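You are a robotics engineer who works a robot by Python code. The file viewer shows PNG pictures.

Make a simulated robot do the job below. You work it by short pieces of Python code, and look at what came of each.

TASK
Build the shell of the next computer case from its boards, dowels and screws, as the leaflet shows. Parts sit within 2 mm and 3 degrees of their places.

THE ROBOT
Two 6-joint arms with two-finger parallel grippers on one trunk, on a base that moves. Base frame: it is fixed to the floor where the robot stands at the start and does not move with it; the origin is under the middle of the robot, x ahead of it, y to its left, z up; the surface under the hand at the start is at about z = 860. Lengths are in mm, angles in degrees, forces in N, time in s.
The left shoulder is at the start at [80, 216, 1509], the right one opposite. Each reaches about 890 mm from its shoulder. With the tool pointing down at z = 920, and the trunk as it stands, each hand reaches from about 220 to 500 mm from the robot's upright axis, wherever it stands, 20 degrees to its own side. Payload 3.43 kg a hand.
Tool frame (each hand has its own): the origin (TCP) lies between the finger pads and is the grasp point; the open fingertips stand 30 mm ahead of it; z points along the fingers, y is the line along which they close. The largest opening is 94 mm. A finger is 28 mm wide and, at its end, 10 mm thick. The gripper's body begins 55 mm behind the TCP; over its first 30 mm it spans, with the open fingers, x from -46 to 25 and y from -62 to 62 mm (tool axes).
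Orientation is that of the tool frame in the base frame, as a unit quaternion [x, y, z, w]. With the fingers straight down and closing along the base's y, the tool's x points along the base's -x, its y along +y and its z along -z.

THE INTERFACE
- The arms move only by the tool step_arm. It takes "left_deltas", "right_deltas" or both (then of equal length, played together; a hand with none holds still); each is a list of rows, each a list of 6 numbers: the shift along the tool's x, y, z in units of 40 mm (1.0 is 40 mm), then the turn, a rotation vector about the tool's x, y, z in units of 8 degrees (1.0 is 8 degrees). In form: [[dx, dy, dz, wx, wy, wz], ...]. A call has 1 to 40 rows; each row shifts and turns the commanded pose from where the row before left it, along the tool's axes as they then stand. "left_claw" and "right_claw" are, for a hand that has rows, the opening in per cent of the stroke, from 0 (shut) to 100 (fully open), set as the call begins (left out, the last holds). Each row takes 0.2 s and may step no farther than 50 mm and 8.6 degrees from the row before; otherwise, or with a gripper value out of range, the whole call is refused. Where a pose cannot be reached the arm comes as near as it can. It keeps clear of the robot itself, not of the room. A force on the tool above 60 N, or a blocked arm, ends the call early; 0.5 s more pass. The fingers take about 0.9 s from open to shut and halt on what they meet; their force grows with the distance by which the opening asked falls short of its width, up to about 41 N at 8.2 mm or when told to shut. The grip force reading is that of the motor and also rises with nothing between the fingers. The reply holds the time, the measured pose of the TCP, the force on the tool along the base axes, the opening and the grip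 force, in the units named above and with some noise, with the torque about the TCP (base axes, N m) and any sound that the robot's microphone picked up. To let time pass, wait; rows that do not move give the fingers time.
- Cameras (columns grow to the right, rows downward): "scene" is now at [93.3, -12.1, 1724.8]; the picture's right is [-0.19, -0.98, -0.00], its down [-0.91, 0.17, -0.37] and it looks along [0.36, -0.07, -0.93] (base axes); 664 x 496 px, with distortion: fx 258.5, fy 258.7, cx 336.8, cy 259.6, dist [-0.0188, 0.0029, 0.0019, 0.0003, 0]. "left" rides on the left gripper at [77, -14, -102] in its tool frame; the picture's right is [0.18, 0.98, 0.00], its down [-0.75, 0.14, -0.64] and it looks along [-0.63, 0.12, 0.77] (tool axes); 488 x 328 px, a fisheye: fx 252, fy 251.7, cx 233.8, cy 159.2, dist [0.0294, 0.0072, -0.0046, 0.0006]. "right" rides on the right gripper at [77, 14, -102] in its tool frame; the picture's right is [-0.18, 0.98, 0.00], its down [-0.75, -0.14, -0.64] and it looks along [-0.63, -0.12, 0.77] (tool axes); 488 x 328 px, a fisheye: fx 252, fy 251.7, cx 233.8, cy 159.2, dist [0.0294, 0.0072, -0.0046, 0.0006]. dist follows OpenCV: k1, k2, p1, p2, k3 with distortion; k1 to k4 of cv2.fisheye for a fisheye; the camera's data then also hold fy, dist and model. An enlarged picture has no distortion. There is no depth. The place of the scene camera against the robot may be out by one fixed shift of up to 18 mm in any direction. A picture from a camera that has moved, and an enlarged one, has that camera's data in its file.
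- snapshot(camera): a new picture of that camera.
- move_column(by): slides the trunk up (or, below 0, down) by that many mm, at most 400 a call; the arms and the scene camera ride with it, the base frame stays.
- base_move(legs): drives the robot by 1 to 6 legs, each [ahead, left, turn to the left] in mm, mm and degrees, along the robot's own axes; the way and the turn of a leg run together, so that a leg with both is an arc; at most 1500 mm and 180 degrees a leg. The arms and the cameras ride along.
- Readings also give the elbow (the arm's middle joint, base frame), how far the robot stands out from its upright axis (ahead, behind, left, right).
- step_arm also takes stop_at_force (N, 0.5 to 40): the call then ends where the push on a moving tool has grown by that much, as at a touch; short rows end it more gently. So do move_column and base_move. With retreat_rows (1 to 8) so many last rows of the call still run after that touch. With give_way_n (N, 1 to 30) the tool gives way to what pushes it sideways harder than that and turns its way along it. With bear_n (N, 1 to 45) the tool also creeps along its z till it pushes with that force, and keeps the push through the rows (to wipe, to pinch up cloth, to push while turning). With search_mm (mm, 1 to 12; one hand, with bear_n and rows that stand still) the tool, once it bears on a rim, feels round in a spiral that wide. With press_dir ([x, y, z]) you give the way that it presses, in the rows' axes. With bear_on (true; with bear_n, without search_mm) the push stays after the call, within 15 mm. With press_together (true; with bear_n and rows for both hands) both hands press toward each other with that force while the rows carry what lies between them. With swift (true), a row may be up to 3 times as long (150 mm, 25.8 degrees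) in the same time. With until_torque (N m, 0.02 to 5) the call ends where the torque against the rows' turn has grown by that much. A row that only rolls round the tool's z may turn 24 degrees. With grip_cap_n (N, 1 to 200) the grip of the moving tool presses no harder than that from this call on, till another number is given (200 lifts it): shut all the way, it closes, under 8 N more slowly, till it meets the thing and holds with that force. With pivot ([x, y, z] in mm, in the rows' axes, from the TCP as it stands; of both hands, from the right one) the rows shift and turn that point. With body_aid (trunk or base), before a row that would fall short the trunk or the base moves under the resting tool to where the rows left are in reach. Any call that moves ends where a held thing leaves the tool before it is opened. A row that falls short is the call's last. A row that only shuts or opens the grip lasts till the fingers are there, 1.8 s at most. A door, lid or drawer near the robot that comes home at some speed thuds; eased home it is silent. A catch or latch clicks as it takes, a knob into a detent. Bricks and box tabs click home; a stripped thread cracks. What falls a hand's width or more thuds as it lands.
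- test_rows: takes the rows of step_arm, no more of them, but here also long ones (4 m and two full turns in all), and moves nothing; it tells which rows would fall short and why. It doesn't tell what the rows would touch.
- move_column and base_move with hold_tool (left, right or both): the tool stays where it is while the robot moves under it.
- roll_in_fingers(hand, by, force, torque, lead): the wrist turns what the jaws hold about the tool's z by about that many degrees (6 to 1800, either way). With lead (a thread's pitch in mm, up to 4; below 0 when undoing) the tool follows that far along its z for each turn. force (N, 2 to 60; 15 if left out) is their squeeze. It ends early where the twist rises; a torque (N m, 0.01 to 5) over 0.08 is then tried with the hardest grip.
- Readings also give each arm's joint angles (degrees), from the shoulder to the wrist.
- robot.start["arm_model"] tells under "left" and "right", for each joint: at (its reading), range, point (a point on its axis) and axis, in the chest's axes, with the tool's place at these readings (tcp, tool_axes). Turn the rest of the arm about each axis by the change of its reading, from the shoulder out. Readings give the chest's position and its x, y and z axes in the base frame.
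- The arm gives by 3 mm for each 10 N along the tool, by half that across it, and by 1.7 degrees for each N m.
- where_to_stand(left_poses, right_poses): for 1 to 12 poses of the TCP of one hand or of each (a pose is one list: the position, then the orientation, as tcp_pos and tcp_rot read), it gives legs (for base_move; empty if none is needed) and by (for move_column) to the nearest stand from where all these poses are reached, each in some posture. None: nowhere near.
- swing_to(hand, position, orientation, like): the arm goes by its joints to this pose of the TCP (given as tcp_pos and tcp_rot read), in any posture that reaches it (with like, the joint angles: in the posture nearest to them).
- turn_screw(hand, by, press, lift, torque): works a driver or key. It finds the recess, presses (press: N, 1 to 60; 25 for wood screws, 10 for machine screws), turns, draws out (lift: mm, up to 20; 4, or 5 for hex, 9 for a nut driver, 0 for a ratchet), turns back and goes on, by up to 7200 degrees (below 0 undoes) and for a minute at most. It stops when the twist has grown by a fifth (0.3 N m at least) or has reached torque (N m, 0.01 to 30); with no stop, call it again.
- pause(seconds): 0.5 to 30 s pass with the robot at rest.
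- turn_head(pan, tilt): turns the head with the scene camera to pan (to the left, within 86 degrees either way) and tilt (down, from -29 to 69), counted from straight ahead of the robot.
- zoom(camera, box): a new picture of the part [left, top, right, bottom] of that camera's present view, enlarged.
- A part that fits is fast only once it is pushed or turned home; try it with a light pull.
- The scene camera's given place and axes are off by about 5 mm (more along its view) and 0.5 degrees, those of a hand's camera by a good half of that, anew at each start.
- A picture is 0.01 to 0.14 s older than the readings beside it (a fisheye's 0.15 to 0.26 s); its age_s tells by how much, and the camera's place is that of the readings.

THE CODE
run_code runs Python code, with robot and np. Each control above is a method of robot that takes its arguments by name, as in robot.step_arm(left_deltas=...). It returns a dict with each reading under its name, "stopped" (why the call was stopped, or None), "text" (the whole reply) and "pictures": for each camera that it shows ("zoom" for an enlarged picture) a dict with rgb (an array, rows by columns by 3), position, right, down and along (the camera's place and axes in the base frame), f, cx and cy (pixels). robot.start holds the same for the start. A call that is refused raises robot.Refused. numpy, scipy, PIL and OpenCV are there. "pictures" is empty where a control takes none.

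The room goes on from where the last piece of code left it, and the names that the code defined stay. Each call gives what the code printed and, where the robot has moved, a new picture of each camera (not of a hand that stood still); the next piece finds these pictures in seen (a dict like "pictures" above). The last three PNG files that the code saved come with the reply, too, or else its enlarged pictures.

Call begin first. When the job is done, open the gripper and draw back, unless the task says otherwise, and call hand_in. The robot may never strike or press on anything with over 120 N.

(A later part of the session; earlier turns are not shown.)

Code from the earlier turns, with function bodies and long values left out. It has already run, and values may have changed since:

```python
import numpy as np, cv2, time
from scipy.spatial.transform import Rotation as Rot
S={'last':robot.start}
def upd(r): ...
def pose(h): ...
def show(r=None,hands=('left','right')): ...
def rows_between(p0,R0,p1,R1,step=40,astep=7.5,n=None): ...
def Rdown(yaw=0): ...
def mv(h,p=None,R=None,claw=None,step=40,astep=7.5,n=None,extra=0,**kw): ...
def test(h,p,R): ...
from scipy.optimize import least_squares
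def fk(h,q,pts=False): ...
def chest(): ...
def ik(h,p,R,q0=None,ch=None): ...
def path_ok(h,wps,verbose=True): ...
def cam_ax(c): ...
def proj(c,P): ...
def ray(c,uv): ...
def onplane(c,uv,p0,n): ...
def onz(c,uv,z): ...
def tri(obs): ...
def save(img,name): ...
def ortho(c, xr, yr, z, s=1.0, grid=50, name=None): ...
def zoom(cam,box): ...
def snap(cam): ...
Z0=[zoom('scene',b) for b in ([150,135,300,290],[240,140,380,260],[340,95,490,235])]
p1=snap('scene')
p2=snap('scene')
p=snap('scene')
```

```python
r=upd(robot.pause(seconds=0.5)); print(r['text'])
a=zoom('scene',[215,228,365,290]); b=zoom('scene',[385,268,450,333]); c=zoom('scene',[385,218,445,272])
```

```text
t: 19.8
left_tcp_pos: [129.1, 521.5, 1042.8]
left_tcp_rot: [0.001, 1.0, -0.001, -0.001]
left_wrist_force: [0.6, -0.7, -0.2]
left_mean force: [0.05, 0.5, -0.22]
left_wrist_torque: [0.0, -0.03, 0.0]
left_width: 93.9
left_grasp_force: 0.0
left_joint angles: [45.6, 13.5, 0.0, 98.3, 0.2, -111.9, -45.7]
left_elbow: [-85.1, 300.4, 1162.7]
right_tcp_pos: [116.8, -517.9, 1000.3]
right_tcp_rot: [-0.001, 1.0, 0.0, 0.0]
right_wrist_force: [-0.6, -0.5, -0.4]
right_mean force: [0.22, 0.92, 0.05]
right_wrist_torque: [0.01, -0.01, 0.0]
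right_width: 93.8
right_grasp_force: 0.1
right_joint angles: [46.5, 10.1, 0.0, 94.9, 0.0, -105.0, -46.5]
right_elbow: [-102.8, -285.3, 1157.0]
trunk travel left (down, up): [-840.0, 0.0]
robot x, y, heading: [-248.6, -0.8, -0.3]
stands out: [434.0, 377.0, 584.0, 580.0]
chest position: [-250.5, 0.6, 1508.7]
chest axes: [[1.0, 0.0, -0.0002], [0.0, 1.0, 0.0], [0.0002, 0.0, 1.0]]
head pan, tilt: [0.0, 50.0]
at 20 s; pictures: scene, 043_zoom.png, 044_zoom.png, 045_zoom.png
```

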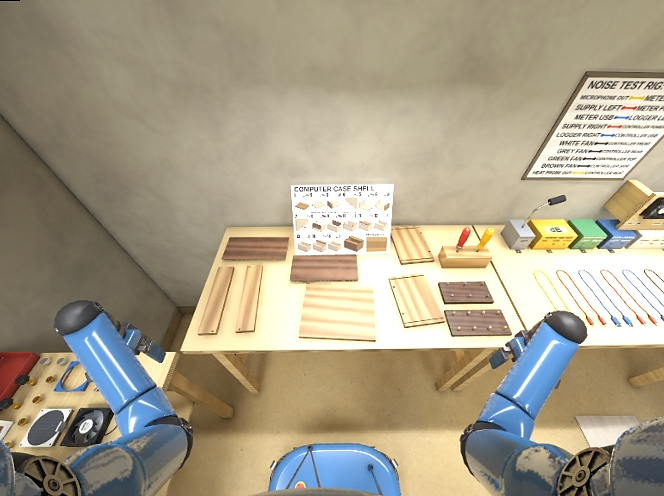

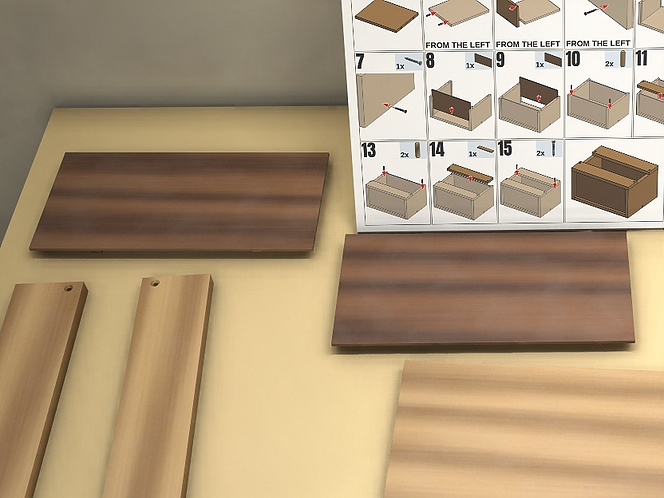

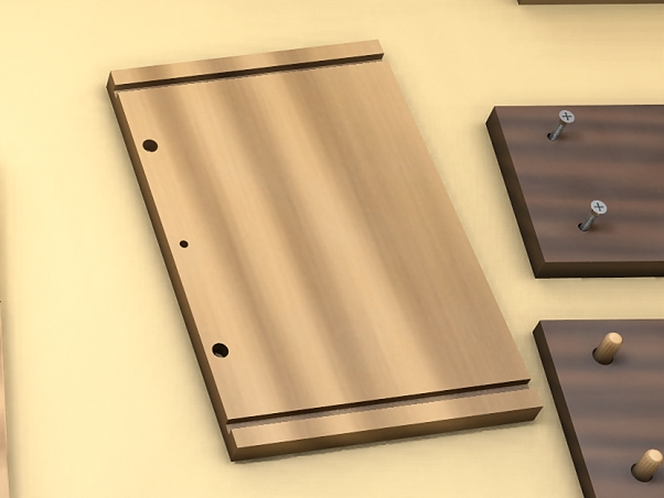

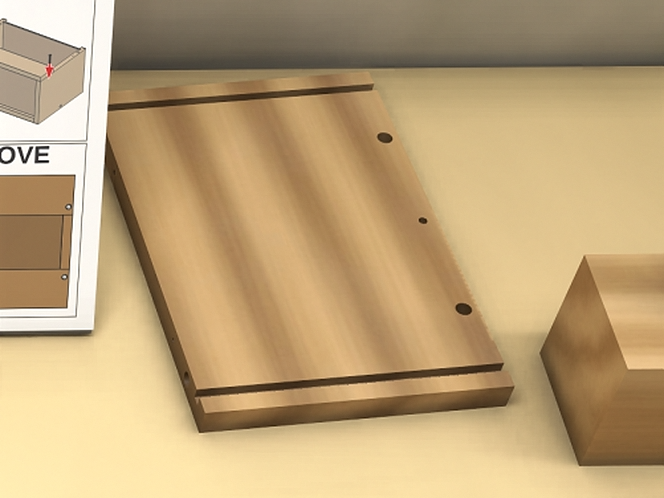

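```python
def base_pose():
    c,C=chest(); return c[0],c[1],np.degrees(np.arctan2(C[1,0],C[0,0]))
def base_to(x,y,hd=0,**kw):
    x0,y0,h0=base_pose(); d=Rot.from_euler('z',-h0,degrees=True).apply([x-x0,y-y0,0])
    legs=[]
    if abs(hd-h0)<1.0: legs=[[float(d[0]),float(d[1]),0]]
    else: legs=[[float(d[0]),float(d[1]),0],[0,0,float(hd-h0)]]
    r=upd(robot.base_move(legs=legs,**kw))
    if r['stopped']: print('BASE STOPPED',r['stopped'])
    r=upd(robot.pause(seconds=0.6)); print('base',np.round(base_pose(),1),r['robot x, y, heading'])
    return r
def wait(s=0.5): return upd(robot.pause(seconds=s))
base_to(-100,-250)
print(path_ok('right',[([380,-520,980],Rdown(0))]))
mv('right',[380,-520,980],Rdown(0)); wait(); show()
z=zoom('right',[0,0,488,328]); print({a:b for a,b in z.items() if a!='rgb'},z['rgb'].shape)
z=zoom('right',[180,60,300,150]); print({a:b for a,b in z.items() if a!='rgb'},z['rgb'].shape)
print({a:b for a,b in snap('right').items() if a!='rgb'})
```

```text
base [-101.9 -253.2    0. ] [-101.3, -248.8, 0.1]
  wp [ 380. -520.  980.] q [   7.31    8.05    0.     94.09   -0.03 -102.12   -7.31] worst 10.0
10.011689309919475
t 25.5 stopped: None
  left [277.4, 270.9, 1042.9] x [-1.0, 0.002, 0.002] z [-0.002, -0.002, -1.0] F [0.1, -0.6, -0.4] T [0.0, 0.02, 0.03] w 93.9 g 0.1
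  right [382.8, -520.6, 982.5] x [-1.0, -0.002, -0.0] z [0.0, 0.0, -1.0] F [0.0, 0.3, -0.1] T [0.04, 0.0, 0.0] w 93.8 g 0.0
{'position': array([ 304.8, -504.8, 1083.6]), 'right': array([ 0.19,  0.98, -0.  ]), 'down': array([ 0.75, -0.14,  0.64]), 'along': array([ 0.63, -0.12, -0.77]), 'f': 113.8, 'cx': 243.8, 'cy': 243.8, 'age_s': 0.22} (488, 488, 3)
{'position': array([ 304.8, -504.8, 1083.6]), 'right': array([ 0.19,  0.98, -0.  ]), 'down': array([ 0.75, -0.14,  0.64]), 'along': array([ 0.63, -0.12, -0.77]), 'f': 957.6, 'cx': 217.6, 'cy': 464.0, 'age_s': 0.22} (488, 488, 3)
{'position': array([ 304.8, -504.8, 1083.6]), 'right': array([ 0.19,  0.98, -0.  ]), 'down': array([ 0.75, -0.14,  0.64]), 'along': array([ 0.63, -0.12, -0.77]), 'f': 252.0, 'cx': 233.8, 'cy': 159.2, 'fy': 251.7, 'dist': array([ 0.03,  0.01, -0.  ,  0.  ]), 'model': 'fisheye', 'age_s': 0.22}
at 26 s; pictures: scene, right, left, 051_zoom.png, 052_zoom.png
```

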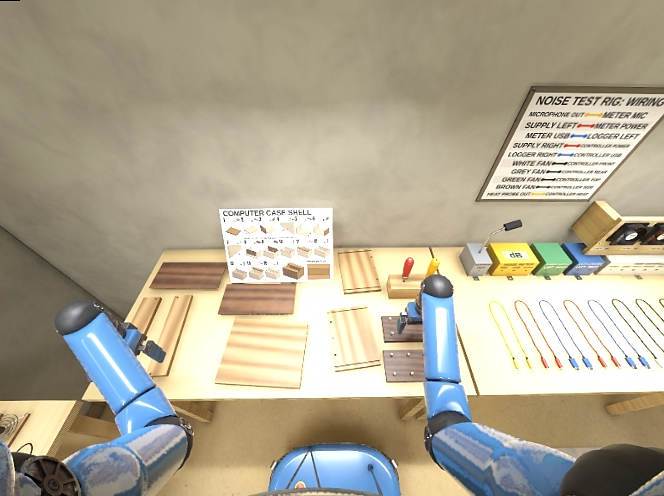

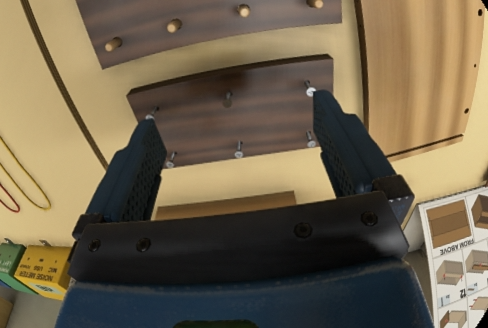

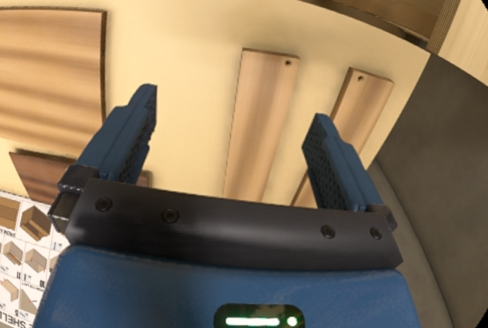

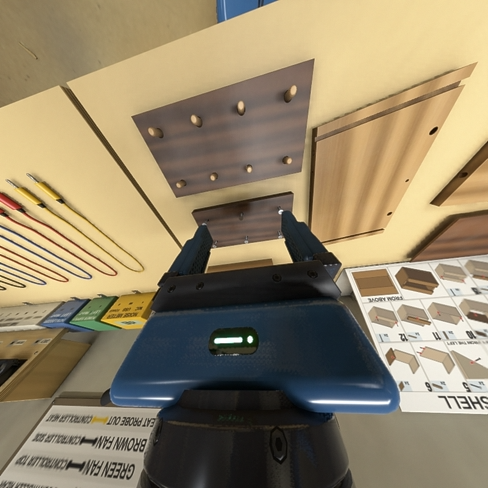

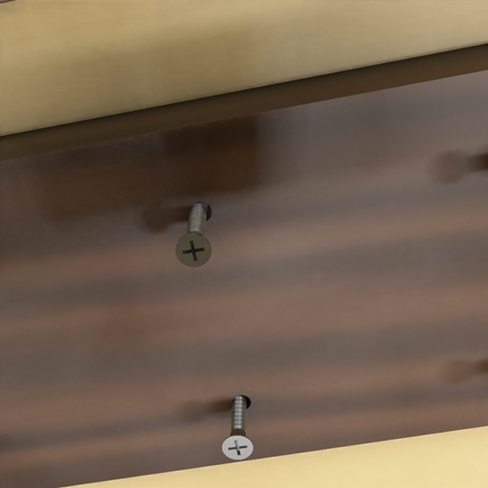

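```python
for i in range(10):
    r=wait(1.0 if i<5 else 5); c=r['pictures'].get('right') or snap('right')
    q=r['right_joint angles']; cp,C=chest(); pf,Rf=fk('right',q); pf=cp+C@pf
    print(r['t'],r['right_tcp_pos'],r['right_tcp_rot'],c['position'],np.array(c['along']).round(4).tolist(),r['chest position'],pf,r['robot x, y, heading'])
```

```text
26.5 [382.5, -520.9, 982.6] [-0.001, 1.0, 0.0, 0.0] [ 304.5 -505.1 1083.6] [0.6303, -0.1198, -0.7671] [-101.5, -252.3, 1508.3] [ 381.99 -521.6   981.89] [-101.3, -248.8, 0.1]
27.5 [382.5, -520.8, 982.6] [-0.001, 1.0, 0.0, 0.0] [ 304.6 -505.  1083.6] [0.6302, -0.1198, -0.7671] [-101.4, -252.2, 1508.3] [ 382.04 -521.55  981.87] [-101.3, -248.8, 0.1]
28.5 [382.5, -520.8, 982.6] [-0.001, 1.0, 0.0, 0.0] [ 304.6 -505.1 1083.6] [0.6303, -0.1198, -0.7671] [-101.4, -252.2, 1508.3] [ 382.04 -521.5   981.84] [-101.3, -248.8, 0.1]
29.5 [382.5, -520.8, 982.6] [-0.001, 1.0, 0.0, 0.0] [ 304.6 -505.  1083.6] [0.6302, -0.1198, -0.7671] [-101.4, -252.2, 1508.3] [ 382.04 -521.55  981.87] [-101.3, -248.8, 0.1]
30.5 [382.5, -520.8, 982.6] [-0.001, 1.0, 0.0, 0.0] [ 304.6 -505.  1083.6] [0.6303, -0.1198, -0.7671] [-101.4, -252.2, 1508.3] [ 382.04 -521.55  981.87] [-101.3, -248.8, 0.1]
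35.5 [382.5, -520.8, 982.6] [-0.001, 1.0, 0.0, 0.0] [ 304.6 -505.  1083.6] [0.6302, -0.1198, -0.7671] [-101.4, -252.2, 1508.3] [ 382.04 -521.55  981.87] [-101.3, -248.8, 0.1]
40.5 [382.5, -520.8, 982.6] [-0.001, 1.0, 0.0, 0.0] [ 304.6 -505.  1083.6] [0.6303, -0.1198, -0.7671] [-101.4, -252.2, 1508.3] [ 382.04 -521.55  981.87] [-101.3, -248.8, 0.1]
45.5 [382.5, -520.8, 982.6] [-0.001, 1.0, 0.0, 0.0] [ 304.6 -505.  1083.6] [0.6302, -0.1198, -0.7671] [-101.4, -252.2, 1508.3] [ 382.04 -521.55  981.87] [-101.3, -248.8, 0.1]
50.5 [382.5, -520.8, 982.6] [-0.001, 1.0, 0.0, 0.0] [ 304.6 -505.  1083.6] [0.6303, -0.1198, -0.7671] [-101.4, -252.2, 1508.3] [ 382.04 -521.55  981.87] [-101.3, -248.8, 0.1]
55.5 [382.5, -520.8, 982.6] [-0.001, 1.0, 0.0, 0.0] [ 304.6 -505.  1083.6] [0.6302, -0.1198, -0.7671] [-101.4, -252.2, 1508.3] [ 382.04 -521.55  981.87] [-101.3, -248.8, 0.1]
at 56 s; pictures: scene
```

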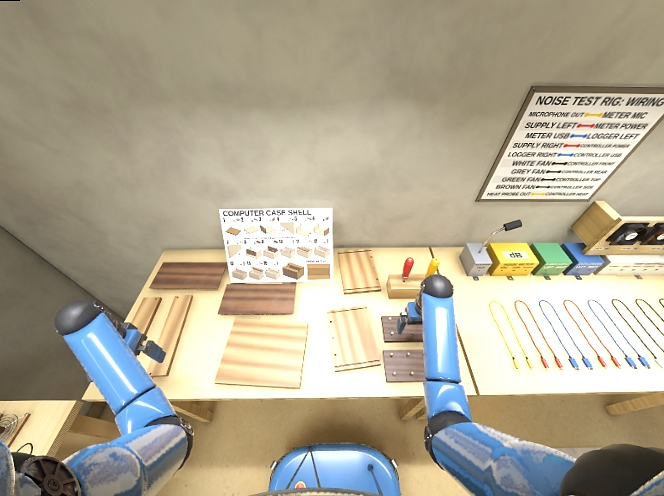

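```python
def o3pt(u,v): return np.array([750-v/1.6,-150-u/1.6,865])
c0=Z0[2]
P,e=tri([(c0,proj(c0,o3pt(613,501))[0]),(z,[193,249])]); print(P,e)
P2,e=tri([(c0,proj(c0,o3pt(612,408))[0]),(z,[238,446])]); print(P2,e)
off=P-onz(c0,proj(c0,o3pt(613,501)),P[2])[0]
heads=[onz(c0,proj(c0,o3pt(u,v)),P[2])[0]+off for u,v in [(495,501),(613,501),(731,500),(494,409),(612,408),(730,407)]]
holes=[onz(c0,proj(c0,o3pt(u,v)),875)[0]+off for u,v in [(156,637),(142,539),(128,441)]]
print(np.array(heads),np.array(holes))
def zoom_at(cam,P,half=30,c=None):
    c=c or snap(cam); u,v=proj(c,P)[0]; H,W=c['rgb'].shape[:2]
    l,t,r_,b=max(0,u-half),max(0,v-half),min(W,u+half),min(H,v+half)
    if r_-l<8 or b-t<8: return None
    return zoom(cam,[l,t,r_,b])
def patch(c,P,e1,e2,half=10,s=10):
    # picture right = e1, picture down = e2
    n=int(2*half*s)+1; a=(np.arange(n)-(n-1)/2)/s; U,V=np.meshgrid(a,a)
    X=np.array(P,float)+U.reshape(-1,1)*np.array(e1,float)+V.reshape(-1,1)*np.array(e2,float)
    uv=proj(c,X).astype(np.float32)
    return cv2.remap(np.ascontiguousarray(c['rgb']),uv[:,0].reshape(n,n),uv[:,1].reshape(n,n),cv2.INTER_CUBIC)
def tile(ims,cols=5):
    h=max(i.shape[0] for i in ims);w=max(i.shape[1] for i in ims); rows=(len(ims)+cols-1)//cols
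    out=np.full((rows*(h+4),min(cols,len(ims))*(w+4),3),255,np.uint8)
    for k,i in enumerate(ims):
        out[(k//cols)*(h+4):(k//cols)*(h+4)+i.shape[0],(k%cols)*(w+4):(k%cols)*(w+4)+i.shape[1]]=i
    return out
E1,E2=np.array([0,-1,0.]),np.array([-1,0,0.])
mv('right',[370,-470,1010],Rdown(0)); wait(); c=snap('right')
ims=[]
for F in heads+holes:
    zz=zoom_at('right',F,30,c)
    if zz: ims.append(patch(zz,F,E1,E2,12,8))
save(tile(ims),'p.png')
```

```text
[ 418.88 -527.82  875.5 ] [9.44, 9.44]
[ 491.51 -533.36  859.07] [6.31, 6.31]
[[ 418.88 -454.97  875.5 ]
 [ 418.88 -527.82  875.5 ]
 [ 419.5  -600.67  875.5 ]
 [ 475.67 -454.36  875.5 ]
 [ 476.29 -527.21  875.5 ]
 [ 476.91 -600.06  875.5 ]] [[ 335.23 -245.82  875.  ]
 [ 395.76 -237.17  875.  ]
 [ 456.28 -228.53  875.  ]]
at 57 s; pictures: scene, right, p.png
```

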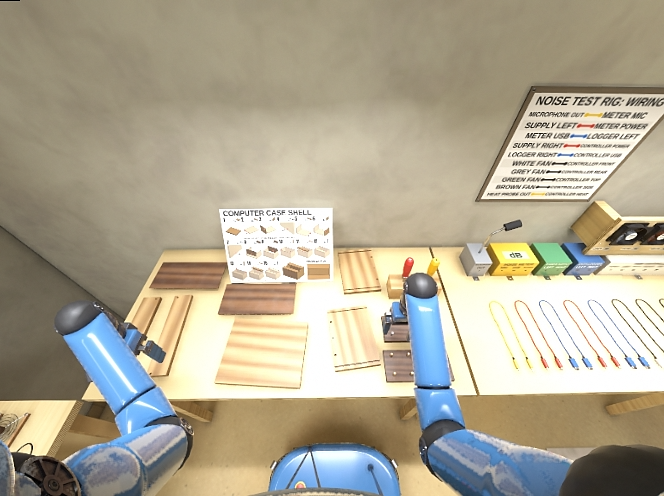

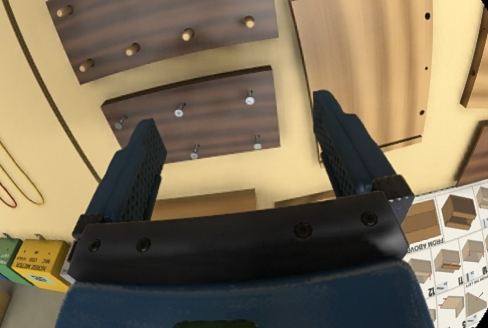

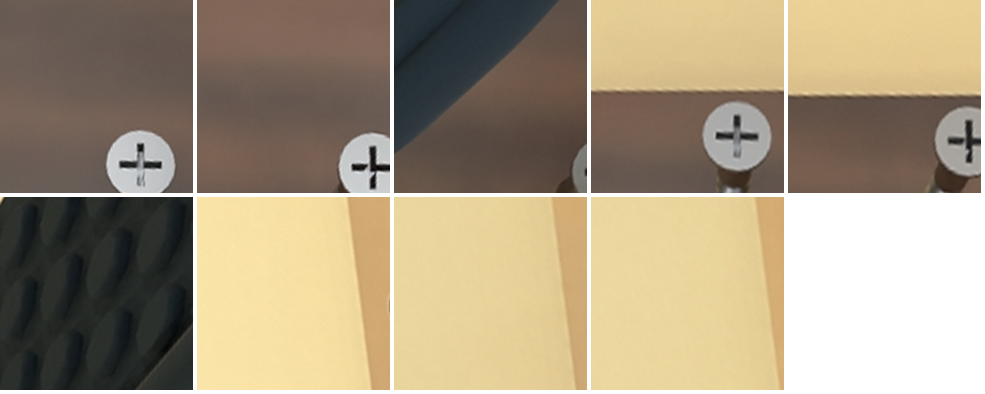

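```python
P,e=tri([(c,[180,110]),(z,[193,249])]); print(P,e)
P2,e=tri([(c,[195,153]),(z,[238,446])]); print(P2,e)
zh=(P[2]+P2[2])/2
heads=list(onz(c,[[250,100],[180,110],[119,124],[257,145],[195,153]],zh)); heads.append(heads[4]+heads[2]-heads[1])
holes=list(onz(c,[[428,16],[427,69],[421,113]],875))
print(np.array(heads),np.array(holes))
ims=[]
for F in heads+holes:
    zz=zoom_at('right',F,30,c)
    if zz: ims.append(patch(zz,F,E1,E2,12,8))
save(tile(ims),'p.png')
```

```text
[ 396.61 -527.77  897.84] [1.07, 1.07]
[ 448.53 -527.06  901.13] [1.17, 1.17]
[[ 397.11 -459.82  899.48]
 [ 394.61 -527.    899.48]
 [ 395.54 -596.32  899.48]
 [ 450.01 -460.39  899.48]
 [ 448.32 -527.18  899.48]
 [ 449.25 -596.5   899.48]] [[ 333.44 -261.15  875.  ]
 [ 394.32 -252.93  875.  ]
 [ 453.73 -247.87  875.  ]]
at 57 s; pictures: p.png
```

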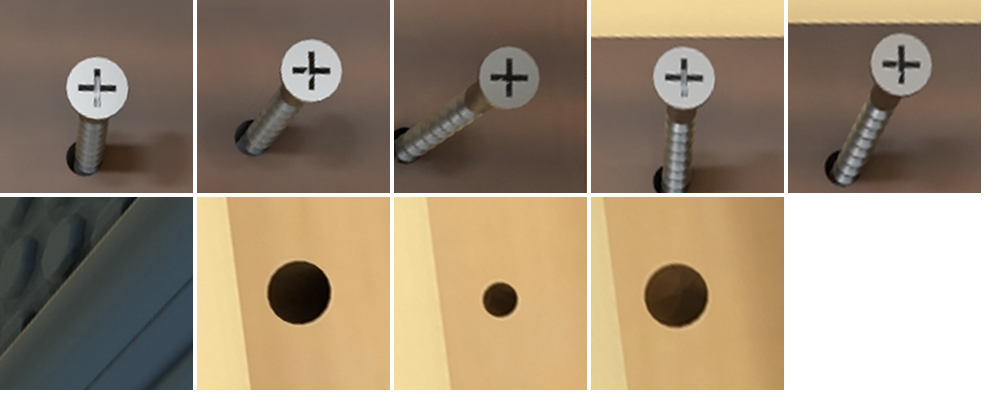

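```python
from scipy import ndimage as ndi
def find_circle(im,s,r,dr=0.15,search=None):
    """circle of radius about r mm in a patch of s px/mm; gives offset (right,down) in mm, radius, score, rms"""
    f=cv2.GaussianBlur(im.astype(np.float32),(0,0),1.0); f=np.log(f+15)
    gx=cv2.Sobel(f,cv2.CV_32F,1,0)/8; gy=cv2.Sobel(f,cv2.CV_32F,0,1)/8
    a=(gx*gx).sum(2);b=(gx*gy).sum(2);d=(gy*gy).sum(2); m=np.sqrt(a+d)+1e-9; w=np.minimum(m,0.08)/m**2
    a,b,d=a*w,b*w,d*w; n=im.shape[0]; c0=(n-1)/2; best=None
    for rr in np.linspace(r*(1-dr),r*(1+dr),7)*s:
        k=int(rr+3); yy,xx=np.mgrid[-k:k+1,-k:k+1]; rad=np.hypot(xx,yy)+1e-9; ring=np.exp(-(rad-rr)**2/1.5); ring/=ring.sum()
        cx_,cy_=xx/rad,yy/rad
        sc=sum(cv2.filter2D(g,-1,(ring*t).astype(np.float32),borderType=cv2.BORDER_CONSTANT) for g,t in ((a,cx_**2-0.5*cy_**2),(b,3*cx_*cy_),(d,cy_**2-0.5*cx_**2)))
        if search is not None:
            Y,X=np.mgrid[:n,:n]; sc=np.where(np.hypot(X-c0,Y-c0)<search*s,sc,-1)
        j=np.unravel_index(sc.argmax(),sc.shape)
        if best is None or sc[j]>best[0]: best=(sc[j],j[1],j[0],rr)
    sc,x,y,rr=best; x=float(x);y=float(y)
    g=cv2.GaussianBlur(im.astype(np.float32),(0,0),0.8)
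    th=np.linspace(0,2*np.pi,72,endpoint=False); 
    for it in range(2):
        rs=rr+np.arange(-4,4.01,0.25); X=x+np.outer(np.cos(th),rs);Y=y+np.outer(np.sin(th),rs)
        pr=np.stack([ndi.map_coordinates(g[...,k],[Y,X],order=1,mode='nearest') for k in range(3)],-1)
        gr=np.linalg.norm(np.gradient(pr,axis=1),axis=2); gr=ndi.gaussian_filter1d(gr,1.5,axis=1); j=gr.argmax(1); wt=np.minimum(gr.max(1),np.median(gr.max(1)))
        px=x+np.cos(th)*rs[j];py=y+np.sin(th)*rs[j]; wt=wt/(wt.max()+1e-9)
        sol=least_squares(lambda v:wt*(np.hypot(px-v[0],py-v[1])-v[2]),[x,y,rr],loss='cauchy',f_scale=0.6); x,y,rr=sol.x
    res=np.median(np.abs(np.hypot(px-x,py-y)-rr))/s
    return np.array([(x-c0)/s,(y-c0)/s]),rr/s,float(sc),res
def mark(im,s,o,r):
    im=im.copy(); c0=(im.shape[0]-1)/2
    cv2.circle(im,(int((c0+o[0]*s)*16),int((c0+o[1]*s)*16)),int(r*s*16),(0,255,0),1,cv2.LINE_AA,4); return im
def slim(c): return {k:v for k,v in c.items() if k!='rgb'}
def observe(cam,feats,c=None,half=10,s=8):
    c=c or snap(cam); out=[];ims=[]
    for k,(F,r) in enumerate(feats):
        u,v=proj(c,F)[0]; H,W=c['rgb'].shape[:2]
        if not(15<u<W-15 and 12<v<H-12): continue
        d=np.linalg.norm(F-c['position']); zz=zoom_at(cam,F,max(22,half*1.2*252/d),c)
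        im=patch(zz,F,E1,E2,half,s); o,rr,sc,res=find_circle(im,s,r,0.1,search=half-r)
        if sc>0.02 and res<0.09 and abs(rr/r-1)<0.12:
            Pm=F+o[0]*E1+o[1]*E2; out.append((k,slim(zz),proj(zz,Pm)[0],rr,sc,res)); ims.append(mark(im,s,o,rr))
    return out,ims
feats=[(h,3.8) for h in heads]+[(holes[0],4),(holes[1],2.2),(holes[2],4)]
CAL=[]
def cal_view(h,feats,store):
    r=wait(0.6); ob,ims=observe(h,feats); store.append(dict(r={k:v for k,v in r.items() if k not in('pictures','text')},ob=ob))
    print(r[h+'_tcp_pos'],[(o[0],round(o[3],2),round(o[4],3)) for o in ob]); return ims
ims=cal_view('right',feats,CAL)
def Rt(yaw=0,pitch=0,roll=0):
    # down, then pitched (fingers toward +x) and rolled (fingers toward +y) in the yawed frame
    return Rot.from_euler('z',yaw,degrees=True)*Rot.from_euler('y',-pitch,degrees=True)*Rot.from_euler('x',roll,degrees=True)*Rdown(0)
views=[([390,-460,960],Rt(0,0,0)),([400,-420,970],Rt(-45,0,0)),([400,-440,970],Rt(-90,10,0)),([390,-480,970],Rt(-30,25,0)),([370,-500,970],Rt(0,40,0)),
       ([390,-480,970],Rt(45,20,0)),([410,-470,970],Rt(90,0,0)),([400,-330,970],Rt(60,0,0)),([400,-300,960],Rt(0,20,0)),([400,-330,980],Rt(-60,10,0)),([400,-400,1000],Rt(0,0,-25)),([400,-440,1000],Rt(0,10,25))]
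print(path_ok('right',views))
```

```text
[367.4, -468.6, 1009.0] [(0, np.float64(3.83), 0.079), (1, np.float64(3.83), 0.079), (2, np.float64(3.8), 0.077), (3, np.float64(3.84), 0.078), (4, np.float64(3.83), 0.079), (6, np.float64(3.96), 0.079), (7, np.float64(2.17), 0.08), (8, np.float64(3.96), 0.079)]
  wp [ 390. -460.  960.] q [ -1.11   8.86   0.    89.32   0.02 -98.18   1.12] worst 12.0
  wp [ 400. -420.  970.] q [ -6.48  10.96   0.    88.37   0.02 -99.32  51.5 ] worst 12.0
  wp [ 400. -440.  970.] q [  -8.57   11.26    0.     87.4   -10.02 -100.01   96.95] worst 12.0
  wp [ 390. -480.  970.] q [ -5.31  -2.88   0.   101.46 -14.44 -78.12  35.75] worst 12.0
  wp [ 370. -500.  970.] q [  7.02 -14.81   0.   107.52   5.65 -53.06  -8.76] worst 12.0
  wp [ 390. -480.  970.] q [  9.65   1.76   0.    97.55  16.23 -87.53 -53.65] worst 12.0
  wp [ 410. -470.  970.] q [  0.26  12.15   0.    86.77   0.02 -98.91 -90.25] worst 12.0
  wp [ 400. -330.  970.] q [-18.11  14.12   0.    84.07   0.02 -98.19 -41.87] worst 12.0
  wp [ 400. -300.  960.] q [-25.53   5.27   0.    91.62  -8.62 -78.82  25.87] worst 12.0
  wp [ 400. -330.  980.] q [-22.67  13.18   0.    86.61 -10.   -98.36  81.1 ] worst 12.0
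  wp [ 400. -400. 1000.] q [ -20.12   15.09    0.     84.65  -24.53 -107.26   14.31] worst 7.7
  wp [ 400. -440. 1000.] q [  8.56   6.17   0.    95.94  26.34 -95.54  -6.65] worst 7.7
7.74454533717558
at 58 s; pictures: scene, 106_zoom.png, 107_zoom.png, 108_zoom.png
```

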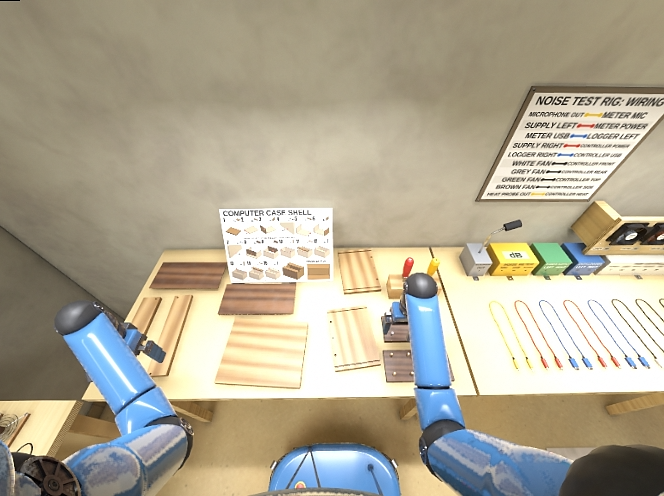

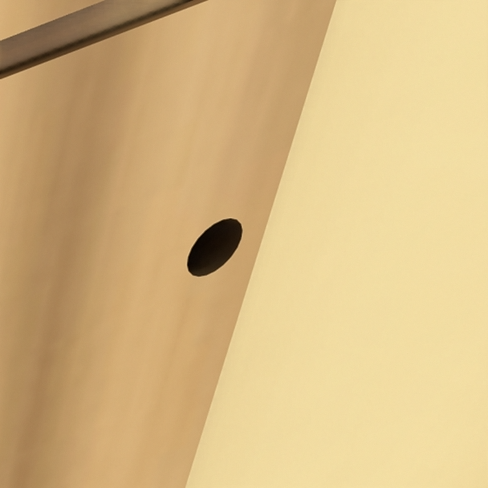

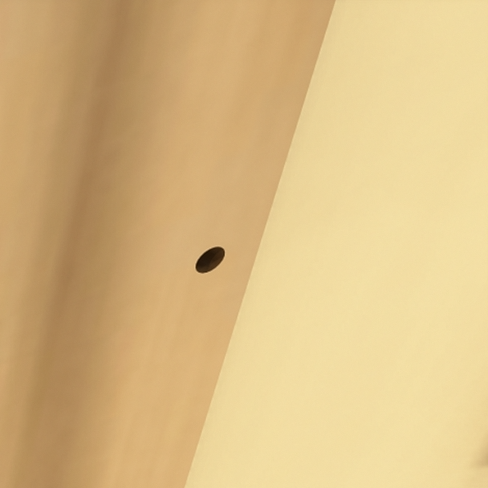

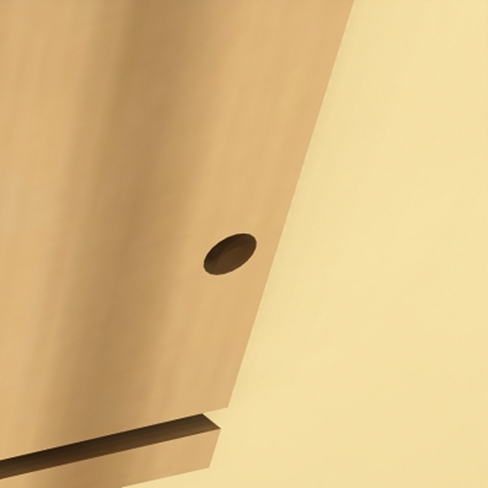

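```python
allims=[]
for p,R in views:
    r=mv('right',p,R)
    if r['stopped']: break
    allims+=cal_view('right',feats,CAL)
save(tile([cv2.resize(i,(80,80)) for i in allims],12),'p.png')
for v in CAL:
    r=v['r'];c=v['ob'][0][1] if v['ob'] else None
    if c is None: continue
    R=Rot.from_quat(r['right_tcp_rot']); p=np.array(r['right_tcp_pos'])
    cp=np.array(r['chest position']);C=np.array(r['chest axes']).T; pf,Rf=fk('right',r['right_joint angles']); pf=cp+C@pf
    print(R.inv().apply(c['position']-p), np.round(R.inv().apply(c['along']),4).tolist(), 'fk-tcp',pf-p,np.degrees((Rot.from_matrix(C@Rf)*R.inv()).as_rotvec()))
```

```text
[389.0, -460.8, 960.0] [(0, np.float64(3.88), 0.046), (2, np.float64(3.77), 0.073), (3, np.float64(3.84), 0.074), (4, np.float64(3.82), 0.075), (7, np.float64(2.18), 0.08), (8, np.float64(4.0), 0.079)]
[400.5, -420.2, 968.3] [(0, np.float64(3.79), 0.079), (1, np.float64(3.75), 0.072), (3, np.float64(3.8), 0.077), (4, np.float64(3.79), 0.073)]
[399.8, -439.9, 971.3] [(0, np.float64(3.81), 0.065), (1, np.float64(3.8), 0.072), (2, np.float64(3.89), 0.074), (3, np.float64(3.8), 0.069), (4, np.float64(3.85), 0.07), (5, np.float64(3.9), 0.073)]
[390.4, -479.2, 970.8] [(0, np.float64(3.86), 0.065), (1, np.float64(3.9), 0.071), (3, np.float64(3.81), 0.075), (4, np.float64(3.79), 0.074), (5, np.float64(3.84), 0.073)]
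[369.8, -502.2, 969.6] [(0, np.float64(3.88), 0.074), (1, np.float64(3.81), 0.073), (2, np.float64(4.01), 0.068), (4, np.float64(3.82), 0.073), (8, np.float64(3.96), 0.08)]
[390.5, -478.8, 970.0] [(0, np.float64(3.85), 0.078), (1, np.float64(3.83), 0.077), (3, np.float64(3.87), 0.075), (4, np.float64(3.83), 0.074), (5, np.float64(3.81), 0.074), (6, np.float64(3.97), 0.079), (7, np.float64(2.15), 0.074)]
[410.6, -470.3, 969.4] [(0, np.float64(3.86), 0.079), (3, np.float64(3.86), 0.079), (4, np.float64(3.83), 0.079)]
[400.0, -330.1, 970.1] [(3, np.float64(3.82), 0.078), (6, np.float64(4.0), 0.079), (7, np.float64(2.19), 0.079), (8, np.float64(3.99), 0.079)]
[397.9, -299.7, 960.7] [(0, np.float64(3.93), 0.074), (3, np.float64(3.86), 0.072), (4, np.float64(3.84), 0.072), (7, np.float64(2.21), 0.079), (8, np.float64(4.02), 0.079)]
[401.8, -329.3, 979.6] [(0, np.float64(3.89), 0.074), (1, np.float64(3.92), 0.054), (3, np.float64(3.87), 0.074), (4, np.float64(3.82), 0.067)]
[399.2, -400.3, 1000.2] [(0, np.float64(3.84), 0.077), (1, np.float64(3.79), 0.073), (2, np.float64(3.91), 0.074), (3, np.float64(3.83), 0.078), (4, np.float64(3.82), 0.075), (5, np.float64(3.91), 0.071), (7, np.float64(2.19), 0.079), (8, np.float64(4.01), 0.079)]
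[400.7, -439.9, 999.4] [(0, np.float64(3.82), 0.047), (1, np.float64(3.81), 0.079), (3, np.float64(3.82), 0.079), (4, np.float64(3.8), 0.078), (5, np.float64(3.8), 0.078), (7, np.float64(2.17), 0.08), (8, np.float64(3.95), 0.079)]
[  75.97   13.75 -100.9 ] [-0.631, -0.1213, 0.7663] fk-tcp [ 1.05 -1.47 -0.02] [-0.02  0.   -0.1 ]
[  76.95   14.63 -102.4 ] [-0.6312, -0.1174, 0.7667] fk-tcp [ 0.7  -0.92  0.52] [-0.02  0.01  0.08]
[  76.96   15.29 -102.87] [-0.6309, -0.1178, 0.7668] fk-tcp [ 0.61 -1.32  1.21] [ 0.14 -0.08 -0.19]
[  78.2    14.18 -102.74] [-0.6321, -0.118, 0.7658] fk-tcp [ 0.71 -0.96  0.78] [-0.03 -0.19  0.03]
[  77.16   14.52 -100.37] [-0.6301, -0.1186, 0.7675] fk-tcp [-0.61 -2.07 -0.49] [-0.08  0.12 -0.03]
[  77.91   14.8  -101.45] [-0.6313, -0.1179, 0.7665] fk-tcp [-1.18  1.9   0.55] [ 0.1   0.02 -0.02]
[  78.57   13.72 -100.65] [-0.6325, -0.1192, 0.7653] fk-tcp [-0.35  0.65 -0.48] [-0.01  0.04 -0.08]
[  75.94   15.17 -101.36] [-0.6312, -0.1192, 0.7665] fk-tcp [-0.59  0.95  0.37] [-0.03  0.06 -0.  ]
[  78.27   16.03 -102.1 ] [-0.6312, -0.1183, 0.7666] fk-tcp [-0.97  0.09  0.45] [ 0.04 -0.   -0.05]
[  75.96   14.7  -101.43] [-0.63, -0.1175, 0.7677] fk-tcp [ 1.1   0.4  -0.04] [-0.06  0.04  0.14]
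[  76.2    15.08 -101.59] [-0.631, -0.1184, 0.7667] fk-tcp [ 0.23 -0.96 -0.03] [-0.05  0.15 -0.1 ]
[  75.35   13.51 -102.5 ] [-0.631, -0.1186, 0.7667] fk-tcp [0.86 0.08 0.05] [ 0.01  0.19 -0.  ]
[  77.02   13.1  -101.6 ] [-0.6301, -0.1177, 0.7675] fk-tcp [ 0.2  -0.39  0.66] [-0.02 -0.03  0.06]
at 87 s; pictures: scene, right, p.png
```

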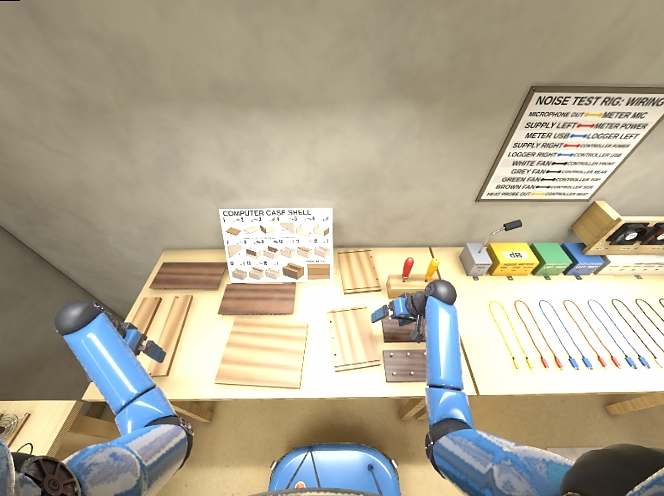

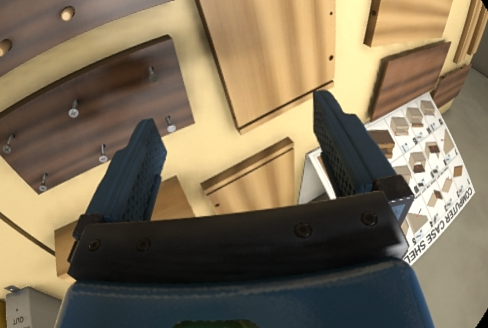

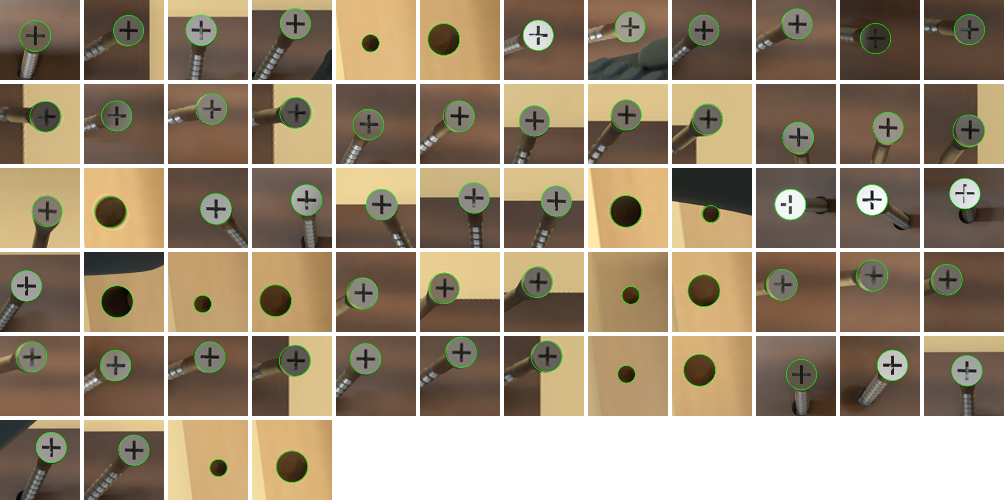

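```python
def nominal(h):
    sg=1 if h=='right' else -1
    al=np.array([-0.6310,-0.1183*sg,0.7667]); al/=np.linalg.norm(al)
    rt=np.array([-0.1843*sg,0.9829,0]); rt-=al*(al@rt); rt/=np.linalg.norm(rt); dn=np.cross(al,rt)
    return np.array([77,14.45*sg,-101.7]),np.array([rt,dn,al]).T   # cam in tool
def orth(M):
    U,_,V=np.linalg.svd(M); return U@V
def tool_from(src,h,r,c):
    if src=='tcp': return np.array(r[h+'_tcp_pos']),Rot.from_quat(r[h+'_tcp_rot']).as_matrix()
    if src=='cam':
        t,M=nominal(h); Rm=orth(cam_ax(c).T)@M.T; return np.array(c['position'])-Rm@t,Rm
    if src=='fk':
        cp=np.array(r['chest position']);C=np.array(r['chest axes']).T; pf,Rf=fk(h,r[h+'_joint angles']); return cp+C@pf,orth(C@Rf)
def fit(h,store,feats,src,verbose=True):
    t0,M0=nominal(h); nf=len(feats)
    data=[]
    for vi,v in enumerate(store):
        for k,c,uv,*_ in v['ob']:
            d=np.array([(uv[0]-c['cx'])/c['f'],(uv[1]-c['cy'])/c['f'],1]); d/=np.linalg.norm(d)
            data.append((vi,k,d)+tool_from(src,h,v['r'],c))
    def res(x):
        t=t0+x[:3];M=M0@Rot.from_rotvec(x[3:6]/100).as_matrix();F=x[6:].reshape(nf,3);o=[]
        for vi,k,d,p,Rm in data:
            X=M.T@(Rm.T@(F[k]-p)-t); o.append(X-d*(d@X))
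        return np.r_[np.ravel(o),1e-4*(F-np.array([f[0] for f in feats])).ravel()]
    s=least_squares(res,np.r_[np.zeros(6),np.ravel([f[0] for f in feats])],loss='soft_l1',f_scale=0.3)
    e=np.linalg.norm(s.fun[:3*len(data)].reshape(-1,3),axis=1)
    print(src,'dt',s.x[:3],'drot deg',np.degrees(s.x[3:6]/100),'rms %.3f med %.3f'%(np.sqrt((e**2).mean()),np.median(e)))
    if verbose: print(s.x[6:].reshape(nf,3)); print('per view',np.array([np.mean([e[i] for i in range(len(data)) if data[i][0]==vi] or [0]) for vi in range(len(store))]))
    return t0+s.x[:3],M0@Rot.from_rotvec(s.x[3:6]/100).as_matrix(),s.x[6:].reshape(nf,3)
for src in ('tcp','fk','cam'): out=fit('right',CAL,feats,src,src=='cam')
```

```text
tcp dt [1.97 1.66 1.77] drot deg [-0.28 -0.3  -0.02] rms 0.688 med 0.418
fk dt [3.58 0.2  2.87] drot deg [-0.27 -0.01 -0.07] rms 0.719 med 0.516
cam dt [ 2.35 -0.76  2.81] drot deg [-0.1   0.26  0.02] rms 0.853 med 0.611
[[ 398.09 -459.5   893.41]
 [ 398.06 -530.24  893.21]
 [ 397.7  -599.94  894.26]
 [ 453.18 -459.25  893.54]
 [ 453.38 -529.75  893.48]
 [ 453.55 -600.48  893.55]
 [ 330.9  -261.91  873.01]
 [ 391.02 -254.01  873.35]
 [ 450.73 -246.11  873.46]]
per view [0.23 0.84 0.34 0.56 0.89 0.3  0.76 0.83 0.98 0.36 1.36 1.44 0.57]
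at 87 s; pictures: none, as the robot has not moved
```

```python
_tf=tool_from
def tool_from(src,h,r,c):
    if isinstance(src,str): return _tf(src,h,r,c)
    ps=[_tf(s_,h,r,c) for s_ in ('tcp','fk','cam')]; w=np.array(src,float);w/=w.sum()
    return sum(a*p[0] for a,p in zip(w,ps)),orth(sum(a*p[1] for a,p in zip(w,ps)))
for src in ((1,0,1),(1,1,1),(1,1,0),(0,1,1),(2,1,1)): out=fit('right',CAL,feats,src,False)
# bundle with free per-view poses
def bundle(h,store,feats,src=(1,1,1),sp=0.7,sr=0.12):
    t0,M0=nominal(h); nf=len(feats); nv=len(store); data=[];base={}
    for vi,v in enumerate(store):
        for k,c,uv,*_ in v['ob']:
            d=np.array([(uv[0]-c['cx'])/c['f'],(uv[1]-c['cy'])/c['f'],1]); d/=np.linalg.norm(d)
            base[vi]=tool_from(src,h,v['r'],c); data.append((vi,k,d))
    def res(x):
        t=t0+x[:3];M=M0@Rot.from_rotvec(x[3:6]/100).as_matrix();F=x[6:6+3*nf].reshape(nf,3);D=x[6+3*nf:].reshape(nv,6);o=[]
        Rs=Rot.from_rotvec(np.radians(D[:,3:])).as_matrix()
        for vi,k,d in data:
            p,Rm=base[vi]; X=M.T@((Rs[vi]@Rm).T@(F[k]-p-D[vi,:3])-t); o.append((X-d*(d@X))/0.08)
        return np.r_[np.ravel(o),(D[:,:3]/sp).ravel(),(D[:,3:]/sr).ravel(),1e-3*(F-np.array([f[0] for f in feats])).ravel()]
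    s=least_squares(res,np.r_[np.zeros(6),np.ravel([f[0] for f in feats]),np.zeros(6*nv)],loss='soft_l1',f_scale=2)
    e=np.linalg.norm(s.fun[:3*len(data)].reshape(-1,3),axis=1)*0.08
    cov=np.linalg.pinv(s.jac.T@s.jac); sd=np.sqrt(np.diag(cov))
    print('dt',s.x[:3],'+-',sd[:3],'drot',np.degrees(s.x[3:6]/100),'+-',np.degrees(sd[3:6]/100),'rms',np.sqrt((e**2).mean()))
    F=s.x[6:6+3*nf].reshape(nf,3);D=s.x[6+3*nf:].reshape(nv,6); print(F)
    for vi in base:
        v=store[vi]; c=v['ob'][0][1]; p=base[vi][0]+D[vi,:3]
        print(vi,*[(a,tool_from(a,h,v['r'],c)[0]-p) for a in ('tcp','fk','cam')],D[vi,3:])
    return t0+s.x[:3],M0@Rot.from_rotvec(s.x[3:6]/100).as_matrix(),F
outR=bundle('right',CAL,feats)
```

```text
(1, 0, 1) dt [2.02 0.3  2.25] drot deg [-0.16  0.05 -0.01] rms 0.515 med 0.389
(1, 1, 1) dt [2.35 0.01 2.46] drot deg [-0.17  0.08 -0.04] rms 0.322 med 0.222
(1, 1, 0) dt [2.6  0.58 2.42] drot deg [-0.27 -0.08 -0.07] rms 0.437 med 0.304
(0, 1, 1) dt [ 2.75 -0.35  2.67] drot deg [-0.15  0.14 -0.04] rms 0.440 med 0.362
(2, 1, 1) dt [2.19 0.34 2.26] drot deg [-0.18  0.01 -0.04] rms 0.348 med 0.210
dt [ 2.19 -0.07  2.31] +- [0.46 0.39 0.87] drot [-0.09  0.1   0.04] +- [0.07 0.1  0.09] rms 0.02264988038338245
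[[ 397.86 -459.18  894.45]
 [ 397.61 -529.6   894.41]
 [ 397.79 -600.04  894.25]
 [ 453.02 -459.16  894.45]
 [ 453.08 -529.58  894.37]
 [ 453.15 -600.    894.29]
 [ 331.16 -261.78  874.52]
 [ 390.93 -253.98  874.59]
 [ 450.69 -246.14  874.57]]
0 ('tcp', array([-0.9 ,  0.72,  0.39])) ('fk', array([ 0.15, -0.75,  0.37])) ('cam', array([ 0.13, -0.34, -0.36])) [ 0.02 -0.03 -0.02]
1 ('tcp', array([-0.44,  0.26, -0.19])) ('fk', array([ 0.26, -0.66,  0.33])) ('cam', array([-0.36,  0.55,  0.51])) [-0.01  0.01  0.04]
2 ('tcp', array([-0.73, -0.11, -1.05])) ('fk', array([-0.12, -1.43,  0.17])) ('cam', array([-0.05,  0.53,  0.1 ])) [-0.01 -0.05 -0.  ]
3 ('tcp', array([ 0.08, -0.37,  0.01])) ('fk', array([ 0.79, -1.32,  0.79])) ('cam', array([-0.16,  0.86,  0.96])) [ 0.01 -0.06 -0.03]
4 ('tcp', array([0.36, 0.84, 0.73])) ('fk', array([-0.25, -1.23,  0.24])) ('cam', array([ 0.65,  0.69, -0.68])) [-0.03  0.05  0.09]
5 ('tcp', array([ 0.54, -0.5 ,  0.18])) ('fk', array([-0.65,  1.39,  0.73])) ('cam', array([ 0.02, -0.13, -0.55])) [ 0.04  0.03 -0.02]
6 ('tcp', array([ 0.27, -0.05,  0.5 ])) ('fk', array([-0.09,  0.6 ,  0.02])) ('cam', array([ 0.16, -1.34, -0.79])) [ 0.02 -0.02 -0.03]
7 ('tcp', array([ 0.45, -0.36, -0.44])) ('fk', array([-0.15,  0.59, -0.07])) ('cam', array([-0.15,  0.71, -0.75])) [-0.03  0.    0.06]
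8 ('tcp', array([ 0.89,  0.08, -0.29])) ('fk', array([-0.08,  0.16,  0.16])) ('cam', array([-1.11, -0.22,  0.14])) [ 0.03 -0.02 -0.04]
9 ('tcp', array([-1.01, -0.37,  0.09])) ('fk', array([0.09, 0.03, 0.04])) ('cam', array([-0.03, -0.01,  0.04])) [-0.    0.03  0.02]
10 ('tcp', array([-0.05,  0.81, -0.27])) ('fk', array([ 0.18, -0.15, -0.3 ])) ('cam', array([ 0.87,  0.41, -0.24])) [-0.04  0.06 -0.05]
11 ('tcp', array([-0.87,  0.15, -0.1 ])) ('fk', array([-0.01,  0.23, -0.04])) ('cam', array([ 0.77, -0.4 ,  1.05])) [-0.03 -0.01  0.  ]
12 ('tcp', array([ 0.12,  0.54, -0.45])) ('fk', array([0.31, 0.15, 0.21])) ('cam', array([ 0.11, -0.54, -1.19])) [ 0.03  0.01 -0.01]
at 87 s; pictures: none, as the robot has not moved
```

```python
MOUNT={'right':(outR[0],outR[1]),'left':nominal('left')}
def est(h):
    r=S['last']; key=(r['t'],h)
    if S.get('estkey'+h)!=key:
        c=(r.get('pictures') or {}).get(h) or snap(h)
        p,Rm=tool_from((1.3,0.8,1),h,r,c); S['estkey'+h]=key; S['est'+h]=(p,Rot.from_matrix(Rm))
    p,R=S['est'+h]; return p.copy(),R
pose=est
def fixc(c,h,pR=None):
    p,R=pR or est(h); t,M=MOUNT[h]; c=dict(c); A=R.as_matrix()@M
    c['position']=p+R.apply(t); c['right'],c['down'],c['along']=A[:,0],A[:,1],A[:,2]; return c
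def toolc(c,h):
    return fixc(c,h,(np.zeros(3),Rot.identity()))
def hsnap(h): return fixc(snap(h),h)
def hzoom(h,box): return fixc(zoom(h,box),h)
def hzoom_at(h,P,mm=20,c=None):
    c=c or hsnap(h); d=np.linalg.norm(np.array(P)-c['position']); z_=zoom_at(h,P,max(20,mm*252/d),c)
    return None if z_ is None else fixc(z_,h)
def draw(c,lines,name=None,k=1,col=(0,255,0)):
    im=np.ascontiguousarray(c['rgb']).copy()
    if k!=1: im=cv2.resize(im,None,fx=k,fy=k,interpolation=cv2.INTER_CUBIC)
    for L in lines:
        L=np.atleast_2d(np.array(L,float))
        if len(L)==1:
            u=(proj(c,L)[0]+0.5)*k-0.5; cv2.drawMarker(im,(int(round(u[0])),int(round(u[1]))),col,cv2.MARKER_CROSS,9,1)
        else:
            pts=np.vstack([np.linspace(L[i],L[i+1],6) for i in range(len(L)-1)]); u=(proj(c,pts)+0.5)*k-0.5
            cv2.polylines(im,[np.round(np.clip(u,-5000,5000)*16).astype(np.int32)],False,col,1,cv2.LINE_AA,4)
    if name: save(im,name)
    return im
mv('right',[400,-300,980],Rt(0,0,0),claw=20,extra=4); wait(); show()
w=S['last']['right_width']
zz=toolc(zoom('right',[180,70,310,200]),'right')
L=[[[14,s*w/2,-20],[14,s*w/2,30],[-14,s*w/2,30],[-14,s*w/2,-20]] for s in (1,-1)]+[[[0,0,0]],[[0,0,30]]]
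draw(zz,L,'p.png',2);
```

```text
t 89.4 stopped: None
  left [277.9, 269.9, 1042.4] x [-1.0, 0.002, 0.002] z [-0.002, -0.002, -1.0] F [-0.6, 0.1, 0.5] T [-0.04, -0.01, 0.02] w 93.9 g 0.2
  right [400.4, -300.9, 980.5] x [-1.0, 0.0, -0.004] z [0.004, 0.0, -1.0] F [0.5, 0.3, 0.2] T [0.0, -0.01, -0.01] w 18.4 g 0.1
at 89 s; pictures: scene, right, p.png
```

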